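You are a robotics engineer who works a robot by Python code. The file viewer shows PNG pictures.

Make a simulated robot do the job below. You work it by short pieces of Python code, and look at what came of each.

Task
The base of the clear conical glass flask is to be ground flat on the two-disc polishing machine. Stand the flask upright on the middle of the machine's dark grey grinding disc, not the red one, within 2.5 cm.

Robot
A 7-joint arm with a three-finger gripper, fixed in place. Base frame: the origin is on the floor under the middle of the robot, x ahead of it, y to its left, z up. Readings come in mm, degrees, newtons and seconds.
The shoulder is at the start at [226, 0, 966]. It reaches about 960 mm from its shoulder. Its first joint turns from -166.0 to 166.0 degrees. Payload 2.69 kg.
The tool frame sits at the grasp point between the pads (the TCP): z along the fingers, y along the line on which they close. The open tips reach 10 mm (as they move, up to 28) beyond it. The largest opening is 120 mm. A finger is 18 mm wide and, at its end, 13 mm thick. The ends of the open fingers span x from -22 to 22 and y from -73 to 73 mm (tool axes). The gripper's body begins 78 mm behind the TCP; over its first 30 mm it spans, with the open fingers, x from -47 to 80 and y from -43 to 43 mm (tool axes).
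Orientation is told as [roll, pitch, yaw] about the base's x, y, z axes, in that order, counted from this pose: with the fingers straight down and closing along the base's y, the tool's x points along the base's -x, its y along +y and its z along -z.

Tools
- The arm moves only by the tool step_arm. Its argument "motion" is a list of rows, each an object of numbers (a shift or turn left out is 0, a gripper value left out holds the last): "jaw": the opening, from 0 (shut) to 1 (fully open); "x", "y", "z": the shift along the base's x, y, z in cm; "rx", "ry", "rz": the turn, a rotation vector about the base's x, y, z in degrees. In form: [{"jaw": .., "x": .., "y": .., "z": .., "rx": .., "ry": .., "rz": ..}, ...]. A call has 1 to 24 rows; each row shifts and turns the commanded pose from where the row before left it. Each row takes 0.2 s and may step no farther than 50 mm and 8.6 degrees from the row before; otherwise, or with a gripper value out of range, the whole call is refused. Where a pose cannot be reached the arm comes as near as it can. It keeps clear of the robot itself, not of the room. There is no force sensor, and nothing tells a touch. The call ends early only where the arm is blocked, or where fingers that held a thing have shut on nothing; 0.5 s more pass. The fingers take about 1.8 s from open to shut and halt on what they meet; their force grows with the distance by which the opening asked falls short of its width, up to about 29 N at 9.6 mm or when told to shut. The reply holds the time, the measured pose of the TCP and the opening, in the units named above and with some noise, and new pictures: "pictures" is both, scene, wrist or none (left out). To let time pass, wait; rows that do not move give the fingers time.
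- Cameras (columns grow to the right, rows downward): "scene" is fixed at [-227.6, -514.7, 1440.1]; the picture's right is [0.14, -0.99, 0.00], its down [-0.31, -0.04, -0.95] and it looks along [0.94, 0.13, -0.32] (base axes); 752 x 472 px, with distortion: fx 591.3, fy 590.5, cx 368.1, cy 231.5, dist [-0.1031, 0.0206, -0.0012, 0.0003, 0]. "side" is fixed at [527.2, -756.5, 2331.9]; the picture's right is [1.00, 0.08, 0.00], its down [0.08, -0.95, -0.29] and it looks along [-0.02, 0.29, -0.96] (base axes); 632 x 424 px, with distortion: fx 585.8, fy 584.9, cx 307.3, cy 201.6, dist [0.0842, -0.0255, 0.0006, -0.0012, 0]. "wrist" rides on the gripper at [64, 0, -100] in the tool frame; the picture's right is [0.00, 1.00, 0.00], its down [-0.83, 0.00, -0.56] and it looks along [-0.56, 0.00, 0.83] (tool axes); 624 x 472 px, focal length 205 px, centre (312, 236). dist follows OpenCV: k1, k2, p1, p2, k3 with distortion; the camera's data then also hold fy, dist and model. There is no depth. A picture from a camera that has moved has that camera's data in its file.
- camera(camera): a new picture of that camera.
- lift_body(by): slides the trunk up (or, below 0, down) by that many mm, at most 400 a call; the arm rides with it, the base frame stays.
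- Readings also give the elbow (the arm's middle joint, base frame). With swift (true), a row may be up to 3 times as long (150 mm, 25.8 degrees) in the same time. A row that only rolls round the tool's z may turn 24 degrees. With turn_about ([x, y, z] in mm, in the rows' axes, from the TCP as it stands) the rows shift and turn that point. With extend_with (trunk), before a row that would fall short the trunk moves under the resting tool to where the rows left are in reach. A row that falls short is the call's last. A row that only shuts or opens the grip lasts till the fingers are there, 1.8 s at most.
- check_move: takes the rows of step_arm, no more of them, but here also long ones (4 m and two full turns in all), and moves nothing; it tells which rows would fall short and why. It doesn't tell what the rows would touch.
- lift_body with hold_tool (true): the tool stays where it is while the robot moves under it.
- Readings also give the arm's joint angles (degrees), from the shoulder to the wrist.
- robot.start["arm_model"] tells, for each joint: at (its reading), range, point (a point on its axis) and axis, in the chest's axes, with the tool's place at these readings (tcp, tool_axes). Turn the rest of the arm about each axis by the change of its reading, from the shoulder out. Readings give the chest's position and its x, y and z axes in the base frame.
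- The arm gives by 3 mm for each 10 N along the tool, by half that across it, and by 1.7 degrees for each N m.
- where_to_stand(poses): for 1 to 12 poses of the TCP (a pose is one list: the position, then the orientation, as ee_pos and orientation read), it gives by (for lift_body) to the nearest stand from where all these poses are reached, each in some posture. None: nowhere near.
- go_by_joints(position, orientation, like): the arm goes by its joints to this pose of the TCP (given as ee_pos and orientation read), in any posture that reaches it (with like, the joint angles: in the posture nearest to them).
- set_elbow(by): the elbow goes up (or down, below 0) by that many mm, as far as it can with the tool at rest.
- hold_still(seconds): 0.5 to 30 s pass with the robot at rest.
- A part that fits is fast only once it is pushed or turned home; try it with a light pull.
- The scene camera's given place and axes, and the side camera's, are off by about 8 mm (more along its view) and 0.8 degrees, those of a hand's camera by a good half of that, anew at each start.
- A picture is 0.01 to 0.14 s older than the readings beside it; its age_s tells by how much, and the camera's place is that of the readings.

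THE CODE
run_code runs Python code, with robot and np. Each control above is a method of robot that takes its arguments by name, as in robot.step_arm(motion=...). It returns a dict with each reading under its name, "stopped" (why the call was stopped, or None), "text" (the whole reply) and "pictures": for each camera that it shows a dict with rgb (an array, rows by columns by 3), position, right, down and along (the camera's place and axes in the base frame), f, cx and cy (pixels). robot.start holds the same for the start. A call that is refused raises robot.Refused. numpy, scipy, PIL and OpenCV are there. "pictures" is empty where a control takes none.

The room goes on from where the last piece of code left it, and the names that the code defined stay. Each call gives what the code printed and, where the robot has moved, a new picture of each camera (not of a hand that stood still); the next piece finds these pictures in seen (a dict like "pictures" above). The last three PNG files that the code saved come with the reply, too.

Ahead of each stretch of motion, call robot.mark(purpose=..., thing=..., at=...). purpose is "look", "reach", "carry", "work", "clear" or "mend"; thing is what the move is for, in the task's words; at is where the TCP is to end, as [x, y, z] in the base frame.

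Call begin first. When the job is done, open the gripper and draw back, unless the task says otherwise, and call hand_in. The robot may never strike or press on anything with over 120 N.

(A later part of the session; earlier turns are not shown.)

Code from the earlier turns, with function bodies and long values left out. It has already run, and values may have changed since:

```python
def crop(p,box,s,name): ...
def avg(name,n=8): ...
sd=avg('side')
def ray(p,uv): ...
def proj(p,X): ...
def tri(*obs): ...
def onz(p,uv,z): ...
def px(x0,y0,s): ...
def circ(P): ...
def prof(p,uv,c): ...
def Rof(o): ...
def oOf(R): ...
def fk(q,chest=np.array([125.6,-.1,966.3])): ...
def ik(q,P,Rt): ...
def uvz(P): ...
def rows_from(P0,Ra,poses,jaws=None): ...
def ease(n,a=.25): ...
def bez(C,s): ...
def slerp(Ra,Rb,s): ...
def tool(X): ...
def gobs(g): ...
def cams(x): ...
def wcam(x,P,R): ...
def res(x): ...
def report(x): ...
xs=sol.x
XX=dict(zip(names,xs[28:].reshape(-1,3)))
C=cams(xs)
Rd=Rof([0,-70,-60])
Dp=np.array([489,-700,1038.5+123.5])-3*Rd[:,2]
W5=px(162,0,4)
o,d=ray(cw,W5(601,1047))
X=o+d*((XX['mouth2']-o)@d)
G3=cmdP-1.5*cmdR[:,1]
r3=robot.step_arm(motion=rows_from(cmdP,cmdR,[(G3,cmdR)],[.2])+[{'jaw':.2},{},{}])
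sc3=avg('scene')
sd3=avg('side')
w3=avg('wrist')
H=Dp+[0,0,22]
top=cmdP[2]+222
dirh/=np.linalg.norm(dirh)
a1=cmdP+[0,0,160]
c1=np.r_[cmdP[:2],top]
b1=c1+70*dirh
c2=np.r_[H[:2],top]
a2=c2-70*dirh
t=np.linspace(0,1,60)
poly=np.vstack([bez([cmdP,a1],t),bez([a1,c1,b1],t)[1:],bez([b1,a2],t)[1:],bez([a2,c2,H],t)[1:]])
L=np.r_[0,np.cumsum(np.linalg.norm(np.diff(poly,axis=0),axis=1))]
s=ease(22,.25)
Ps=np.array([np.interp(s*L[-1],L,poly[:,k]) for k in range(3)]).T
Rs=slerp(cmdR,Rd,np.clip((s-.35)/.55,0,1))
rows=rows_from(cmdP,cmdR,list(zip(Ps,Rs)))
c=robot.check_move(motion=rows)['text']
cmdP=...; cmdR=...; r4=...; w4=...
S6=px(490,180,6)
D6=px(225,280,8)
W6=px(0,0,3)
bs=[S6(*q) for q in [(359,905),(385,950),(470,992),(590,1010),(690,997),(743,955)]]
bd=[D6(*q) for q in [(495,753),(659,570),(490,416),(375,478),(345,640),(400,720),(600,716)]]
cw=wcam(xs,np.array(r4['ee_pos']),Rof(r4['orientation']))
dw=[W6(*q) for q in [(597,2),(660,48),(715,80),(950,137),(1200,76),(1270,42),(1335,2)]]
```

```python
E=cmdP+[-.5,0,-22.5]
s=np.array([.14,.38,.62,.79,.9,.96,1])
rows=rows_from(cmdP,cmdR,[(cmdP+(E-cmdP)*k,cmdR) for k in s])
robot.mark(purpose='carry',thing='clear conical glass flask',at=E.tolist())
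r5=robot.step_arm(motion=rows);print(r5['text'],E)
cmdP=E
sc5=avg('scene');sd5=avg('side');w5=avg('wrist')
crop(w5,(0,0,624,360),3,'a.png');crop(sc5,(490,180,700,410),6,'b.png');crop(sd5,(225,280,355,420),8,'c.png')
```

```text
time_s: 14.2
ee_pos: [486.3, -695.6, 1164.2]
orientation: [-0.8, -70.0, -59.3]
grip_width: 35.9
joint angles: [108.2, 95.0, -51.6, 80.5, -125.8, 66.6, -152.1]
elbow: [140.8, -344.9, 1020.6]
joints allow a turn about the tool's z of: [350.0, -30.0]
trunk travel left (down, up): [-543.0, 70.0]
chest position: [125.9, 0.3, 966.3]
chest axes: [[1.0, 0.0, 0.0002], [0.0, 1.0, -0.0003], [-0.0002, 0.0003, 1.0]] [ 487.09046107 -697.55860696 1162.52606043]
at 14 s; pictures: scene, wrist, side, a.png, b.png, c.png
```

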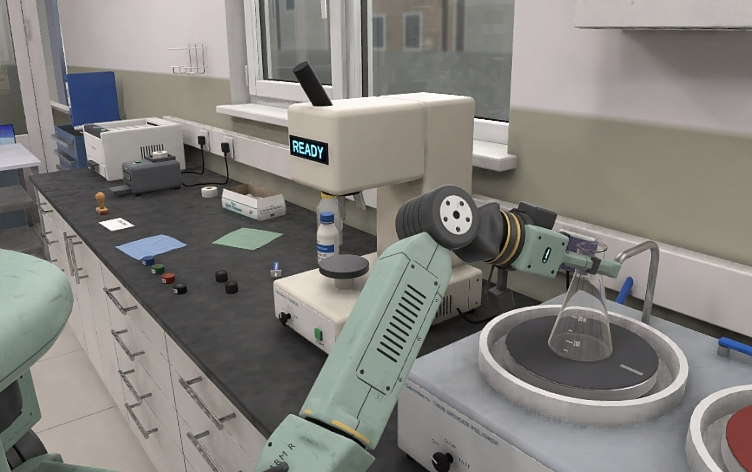

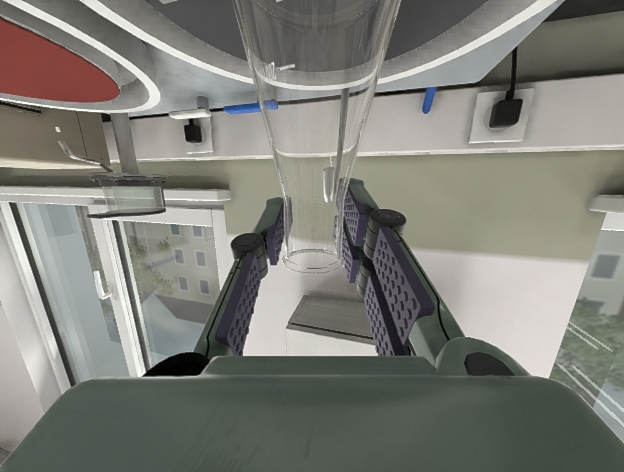

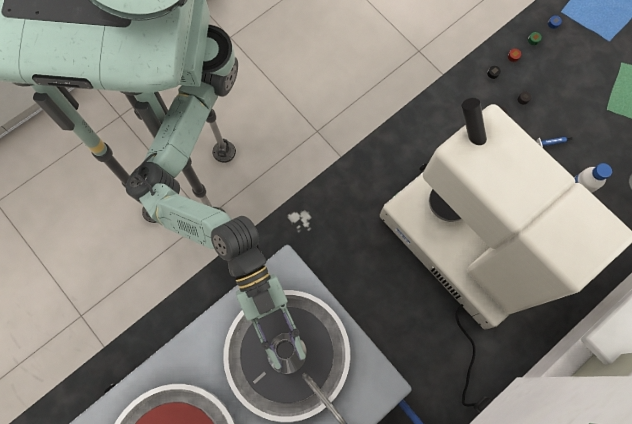

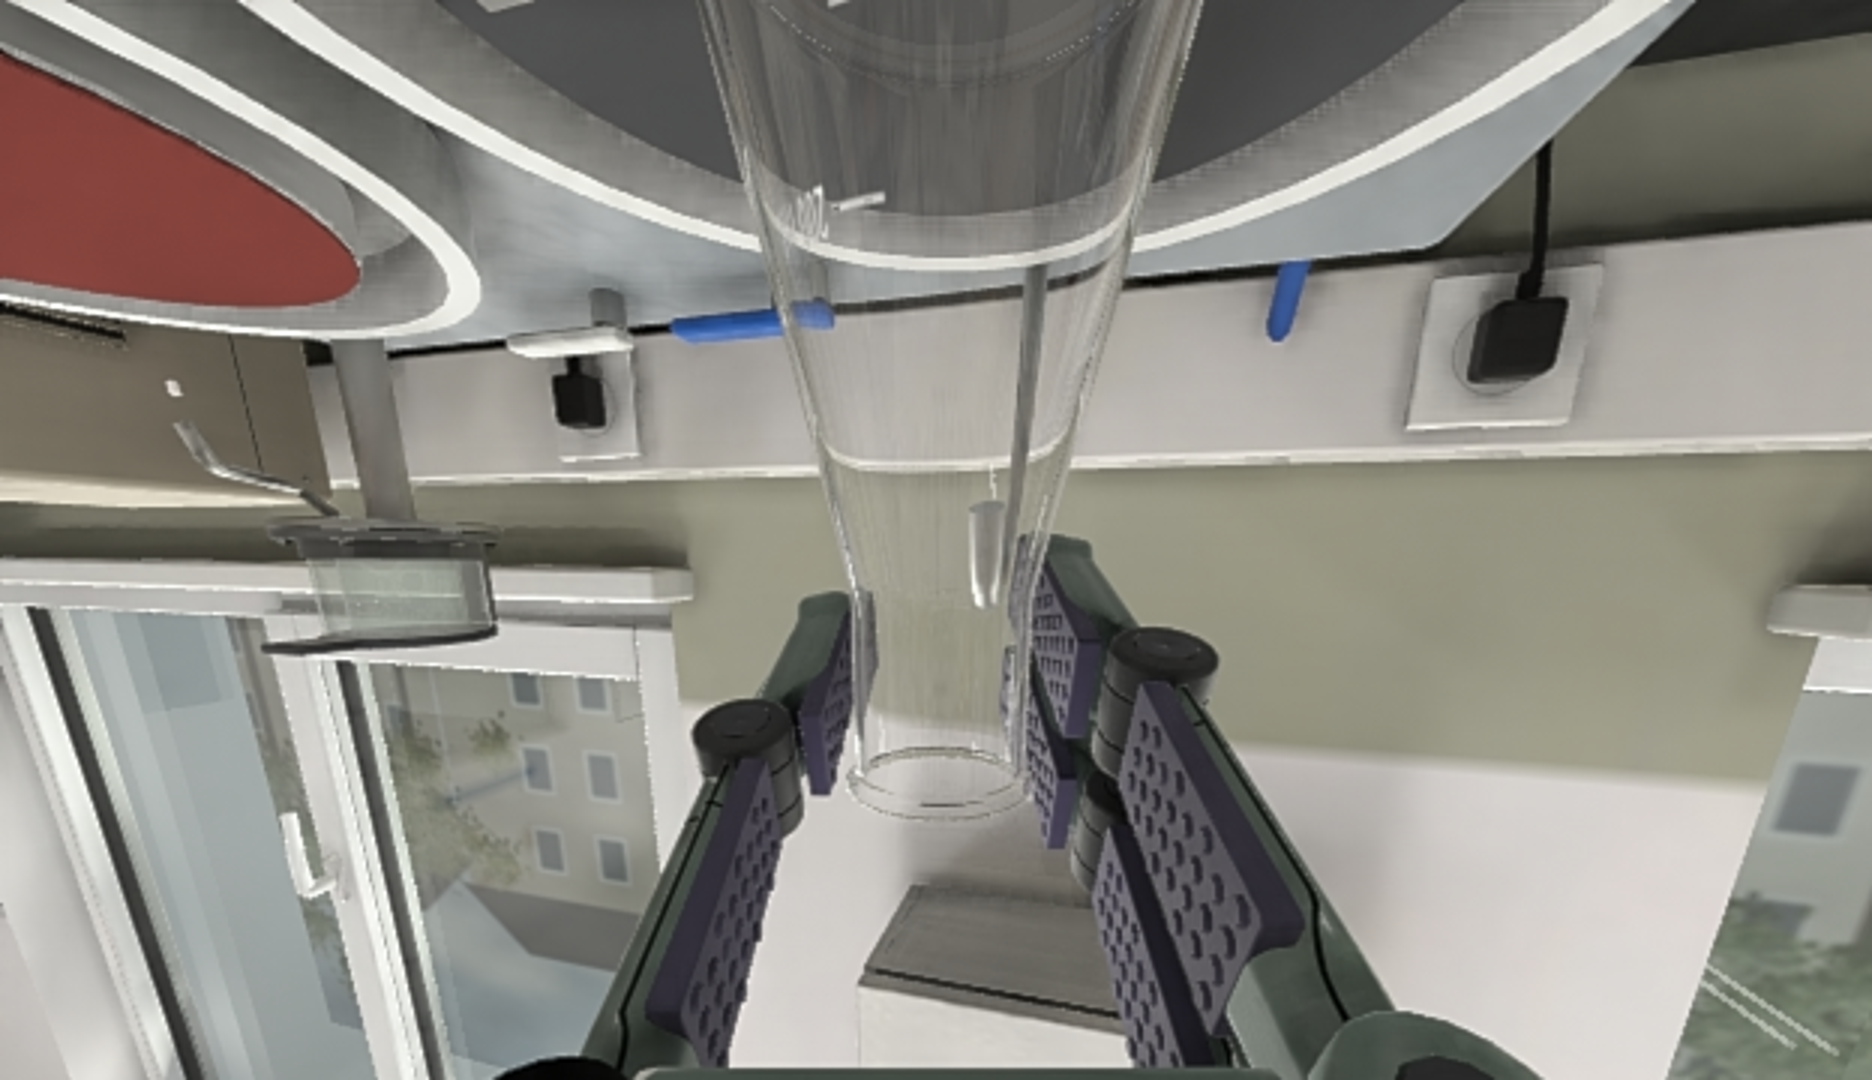

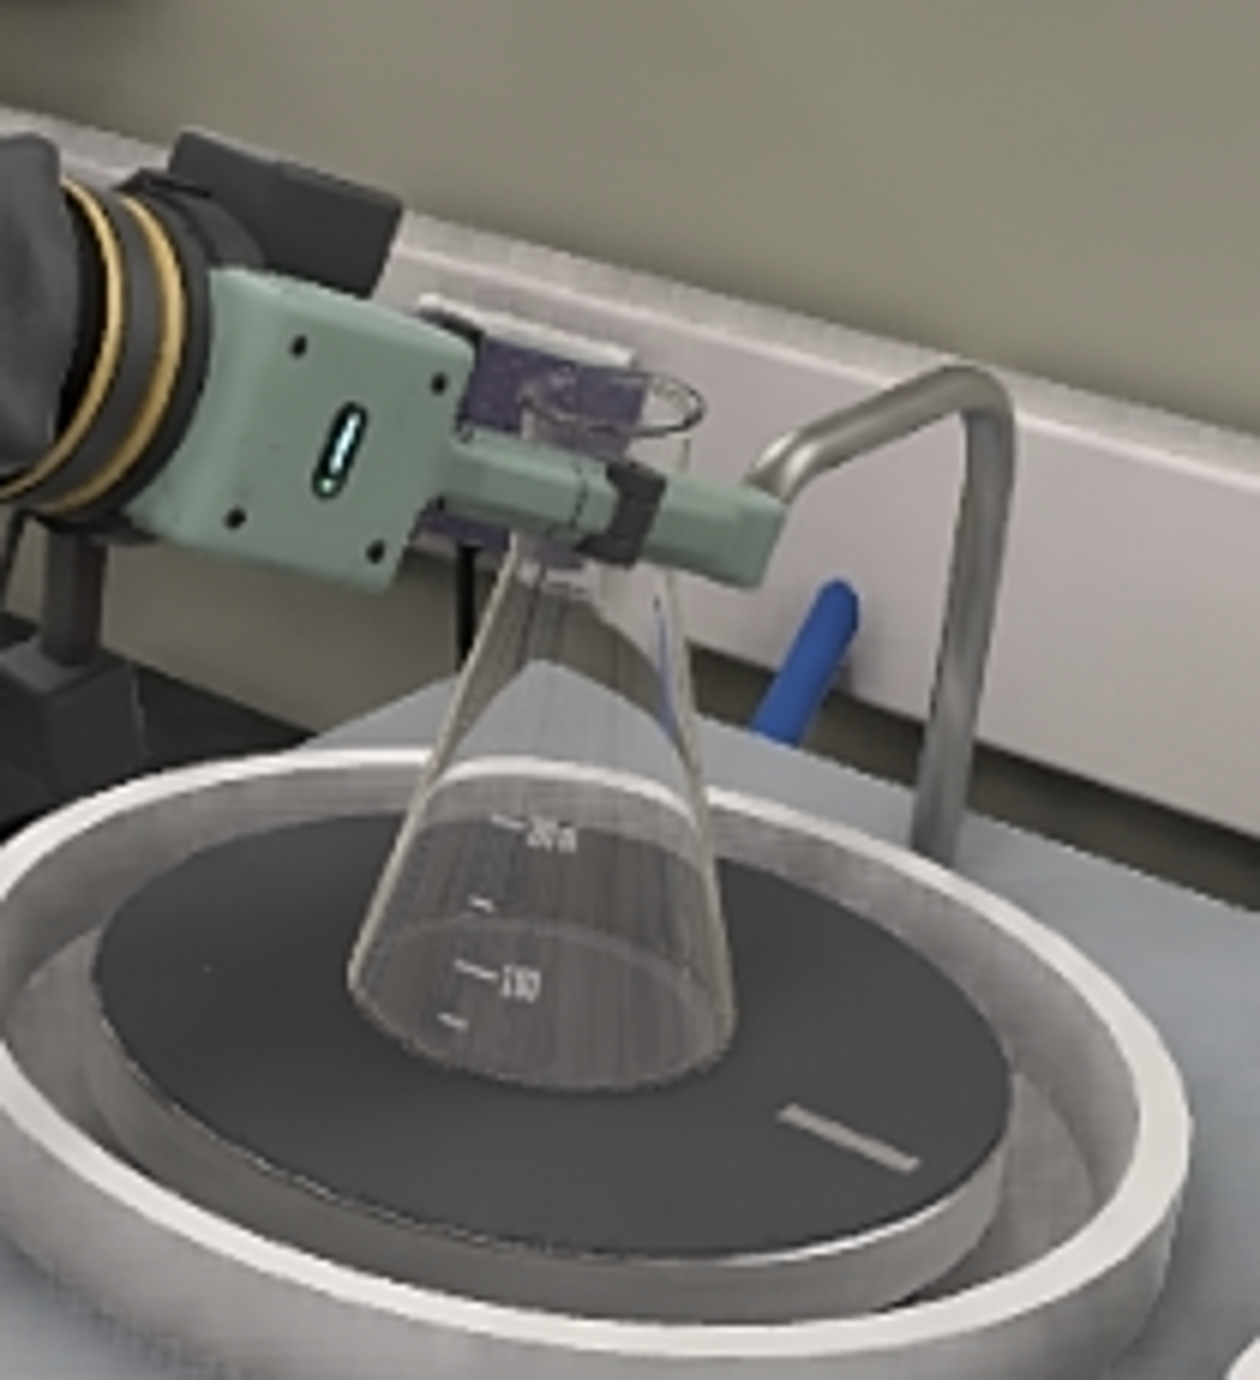

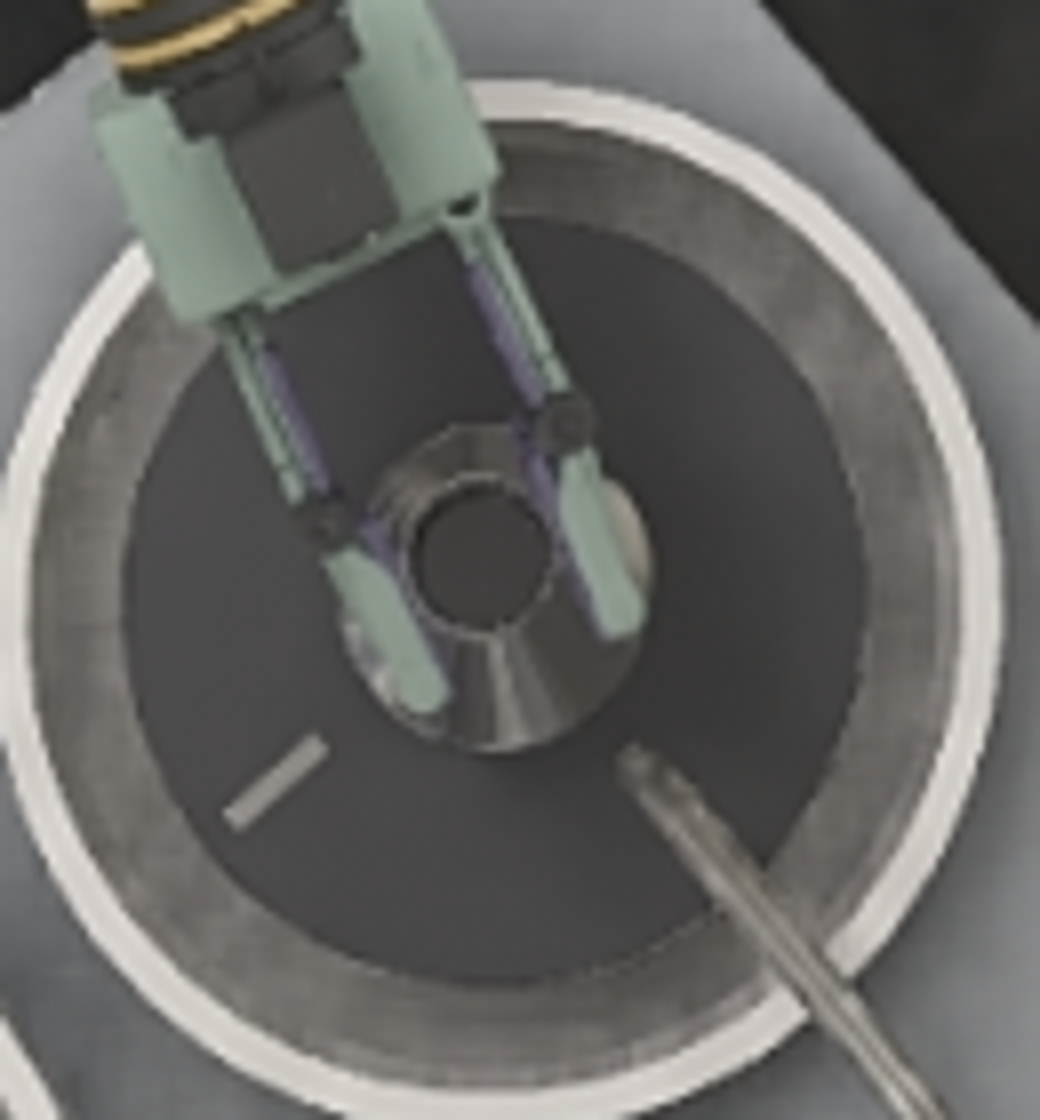

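```python
bs=[S6(*q) for q in [(348,985),(375,1030),(460,1073),(580,1092),(680,1078),(735,1035)]]
bd=[D6(*q) for q in [(495,753),(655,572),(490,421),(377,483),(345,640),(400,720),(600,714)]]
for z in (1036,1038,1040,1042,1044):print(z,circ([onz(C['sd'],q,z) for q in bd])[:2],circ([onz(C['sc'],q,z) for q in bs])[:2])
print('mouth',tri((C['sc'],S6(611,402)),(C['sd'],D6(482,555))))
print('mark',tri((C['sc'],S6(786,1111)),(C['sd'],D6(321,742)))[0],tri((C['sc'],S6(914,1166)),(C['sd'],D6(229,822)))[0])
print(w4['along'],w5['along'],w3['along'])
```

```text
1036 (array([ 489. , -699.5]), np.float64(42.4)) (array([ 498.4, -701.3]), np.float64(42.7))
1038 (array([ 489.1, -699.6]), np.float64(42.3)) (array([ 494.7, -700.4]), np.float64(42.5))
1040 (array([ 489.2, -699.6]), np.float64(42.2)) (array([ 491. , -699.4]), np.float64(42.2))
1042 (array([ 489.2, -699.7]), np.float64(42.2)) (array([ 487.3, -698.5]), np.float64(42.0))
1044 (array([ 489.3, -699.8]), np.float64(42.1)) (array([ 483.6, -697.6]), np.float64(41.8))
mouth (array([ 489.09771545, -699.26018198, 1181.97987194]), [array([0.1, 0.2, 0. ]), array([-0.1, -0.2, -0. ])])
mark [ 446.51935515 -742.84104556 1038.90506675] [ 424.93128994 -763.90980081 1039.50001628]
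[ 0.4885 -0.8398  0.2369] [ 0.4875 -0.8399  0.2384] [ 0.5592 -0.7941  0.2383]
at 14 s; pictures: none, as the robot has not moved
```

```python
Bk=cmdP-140*cmdR[:,2];s=ease(8,.35)
rows=[{'jaw':.6}]+rows_from(cmdP,cmdR,[(cmdP+(Bk-cmdP)*k,cmdR) for k in s],[1.0]+[None]*7)
c=robot.check_move(motion=rows)['text'];print(c)
if 'every row' in c:
    robot.mark(purpose='clear',thing='clear conical glass flask',at=Bk.tolist())
    r6=robot.step_arm(motion=rows);print(r6['text'])
    cmdP=Bk
    sc6=avg('scene');sd6=avg('side');w6=avg('wrist')
    crop(sc6,(490,180,700,410),6,'b.png');crop(sd6,(225,280,355,420),8,'c.png')
    crop(np.clip(np.abs(sd6['rgb'].astype(int)-sd['rgb'])*3,0,255).astype(np.uint8),(0,0,632,424),2,'a.png')
```

```text
every row is in reach
time_s: 17.0
ee_pos: [421.0, -581.8, 1209.4]
orientation: [-0.8, -70.0, -59.3]
grip_width: 120.0
joint angles: [118.9, 95.0, -41.6, 100.8, -120.1, 80.8, -146.3]
elbow: [75.7, -325.0, 1023.5]
joints allow a turn about the tool's z of: [350.0, 0.0]
trunk travel left (down, up): [-543.0, 70.0]
chest position: [126.0, 0.1, 965.7]
chest axes: [[1.0, 0.0, 0.0], [0.0, 1.0, 0.0], [0.0, 0.0, 1.0]]
at 17 s; pictures: scene, wrist, side, b.png, c.png, a.png
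```

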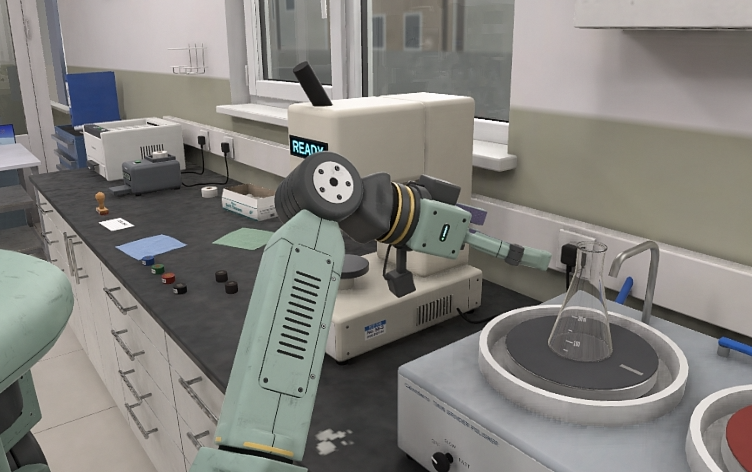

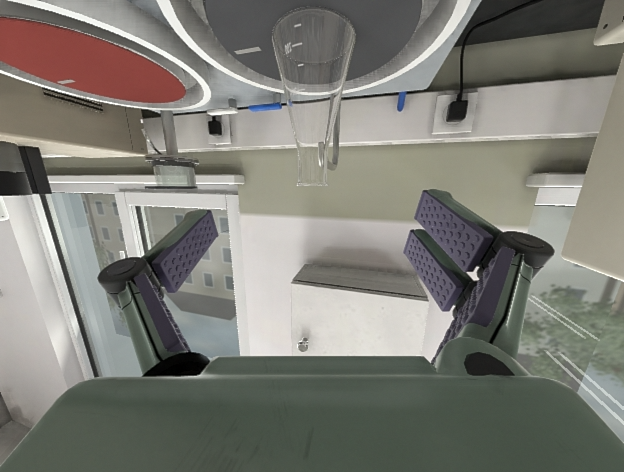

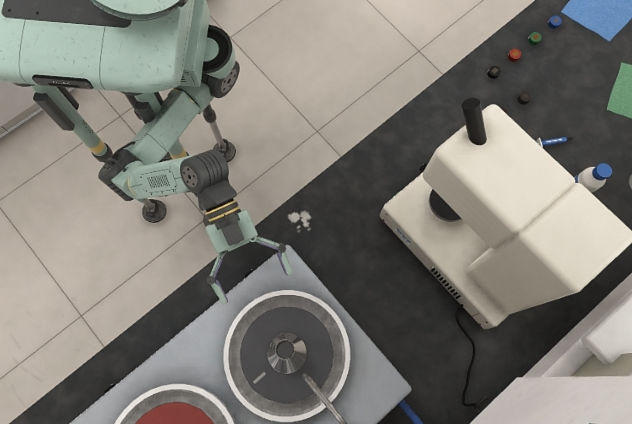

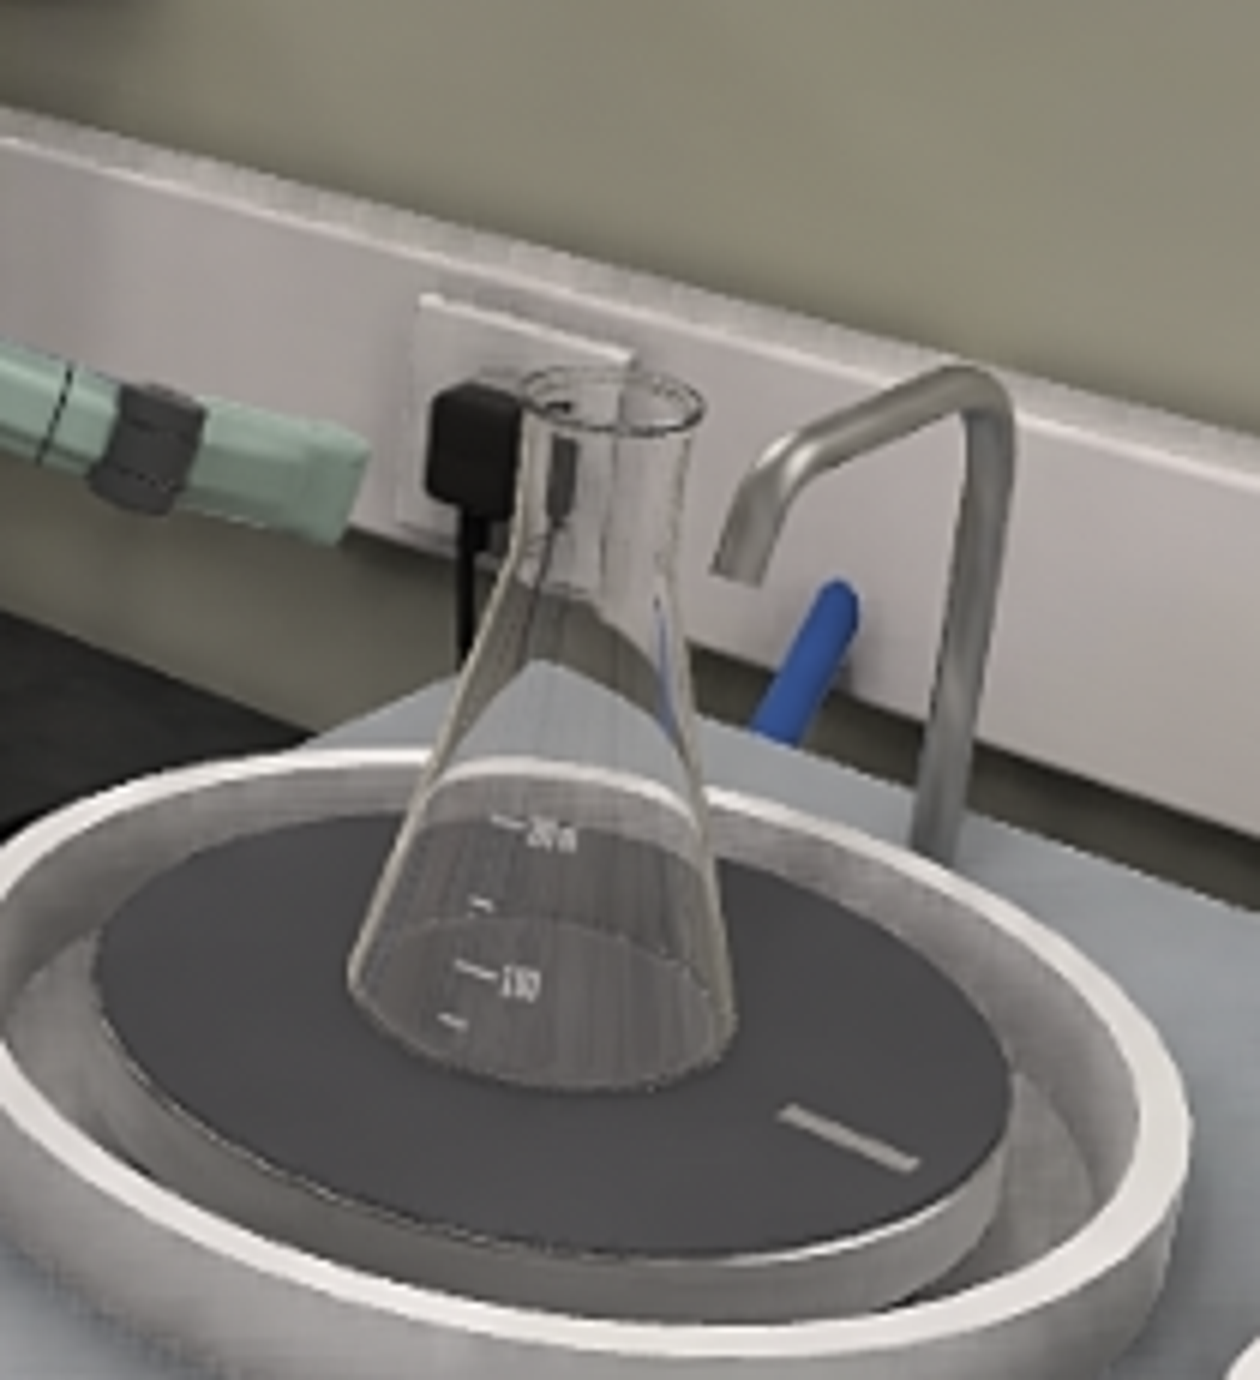

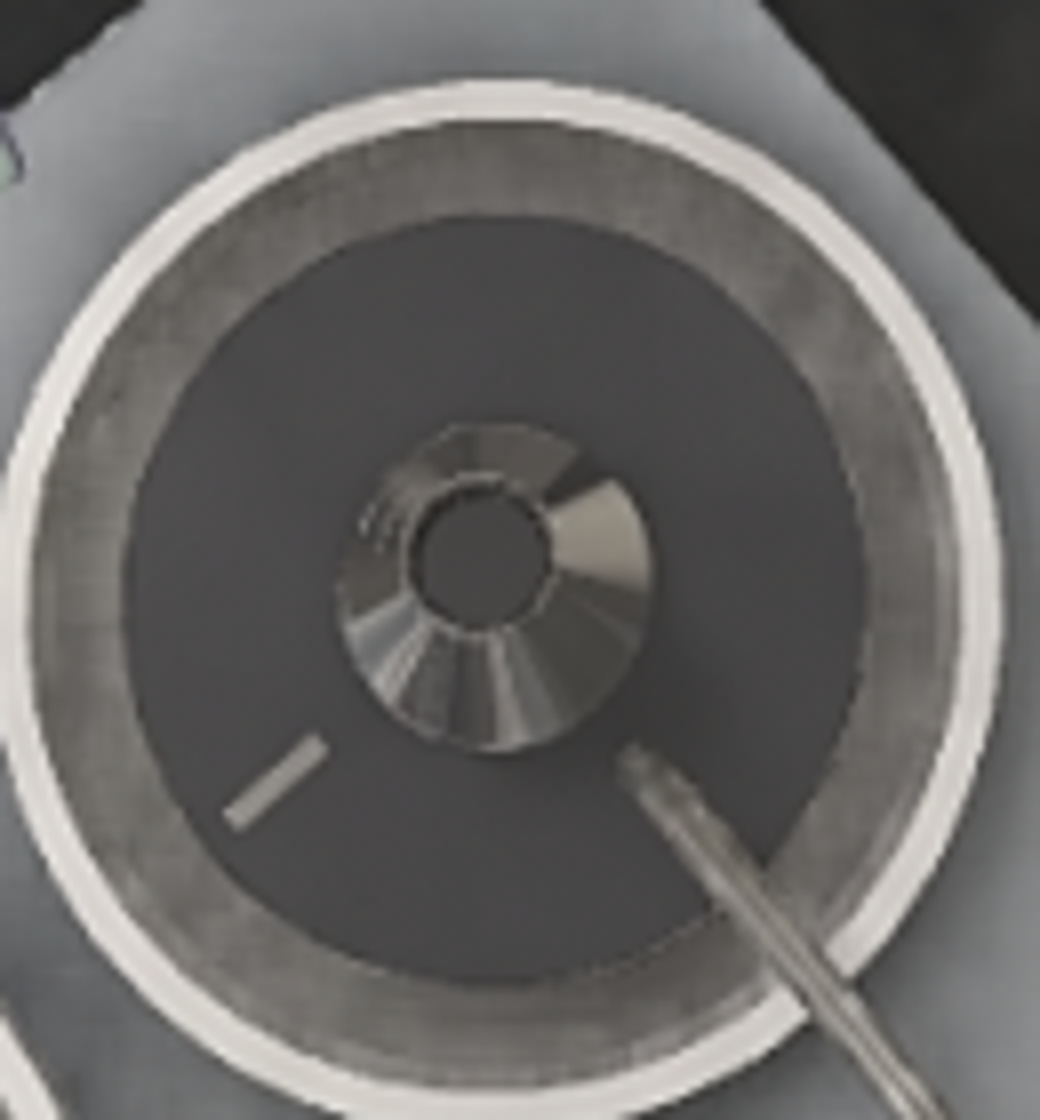

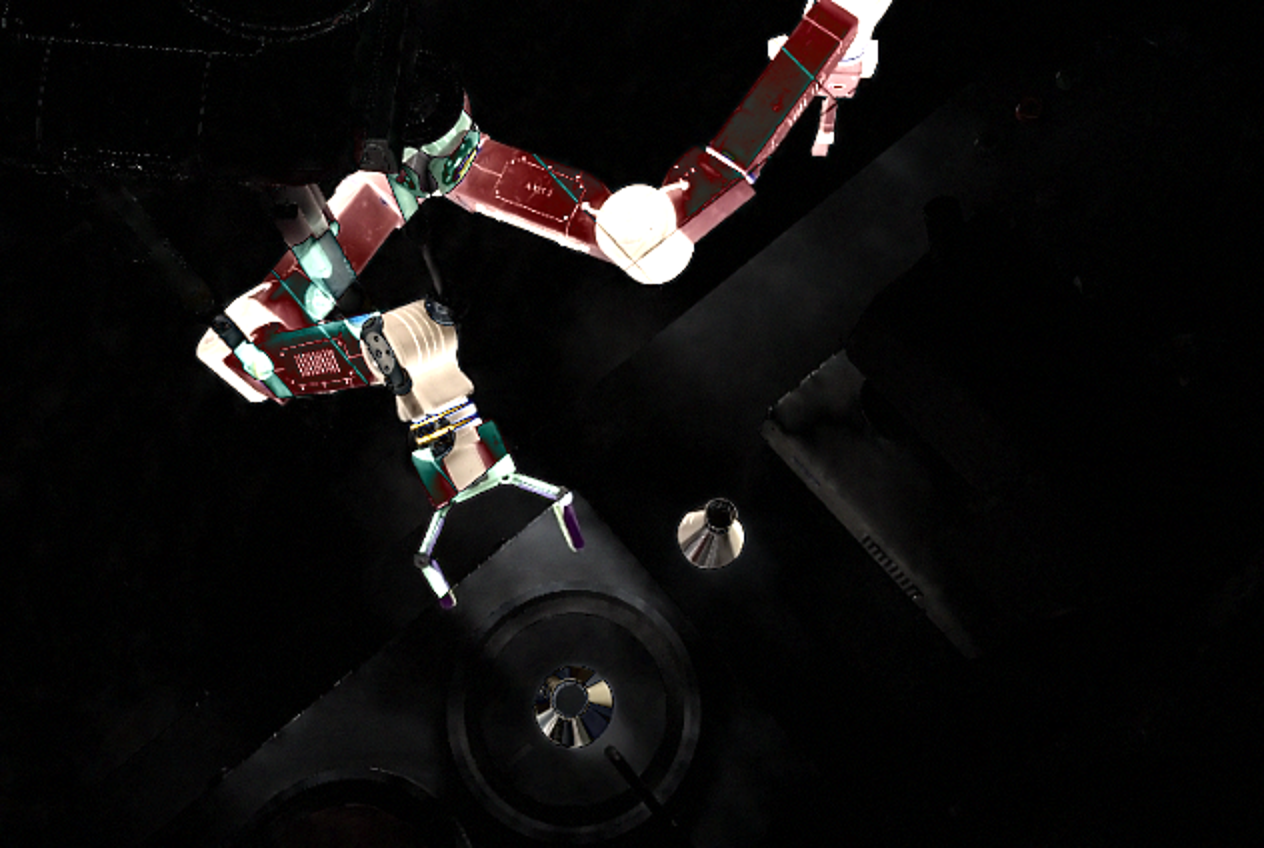

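Request:
hand_in()

```text
Handed in.
```

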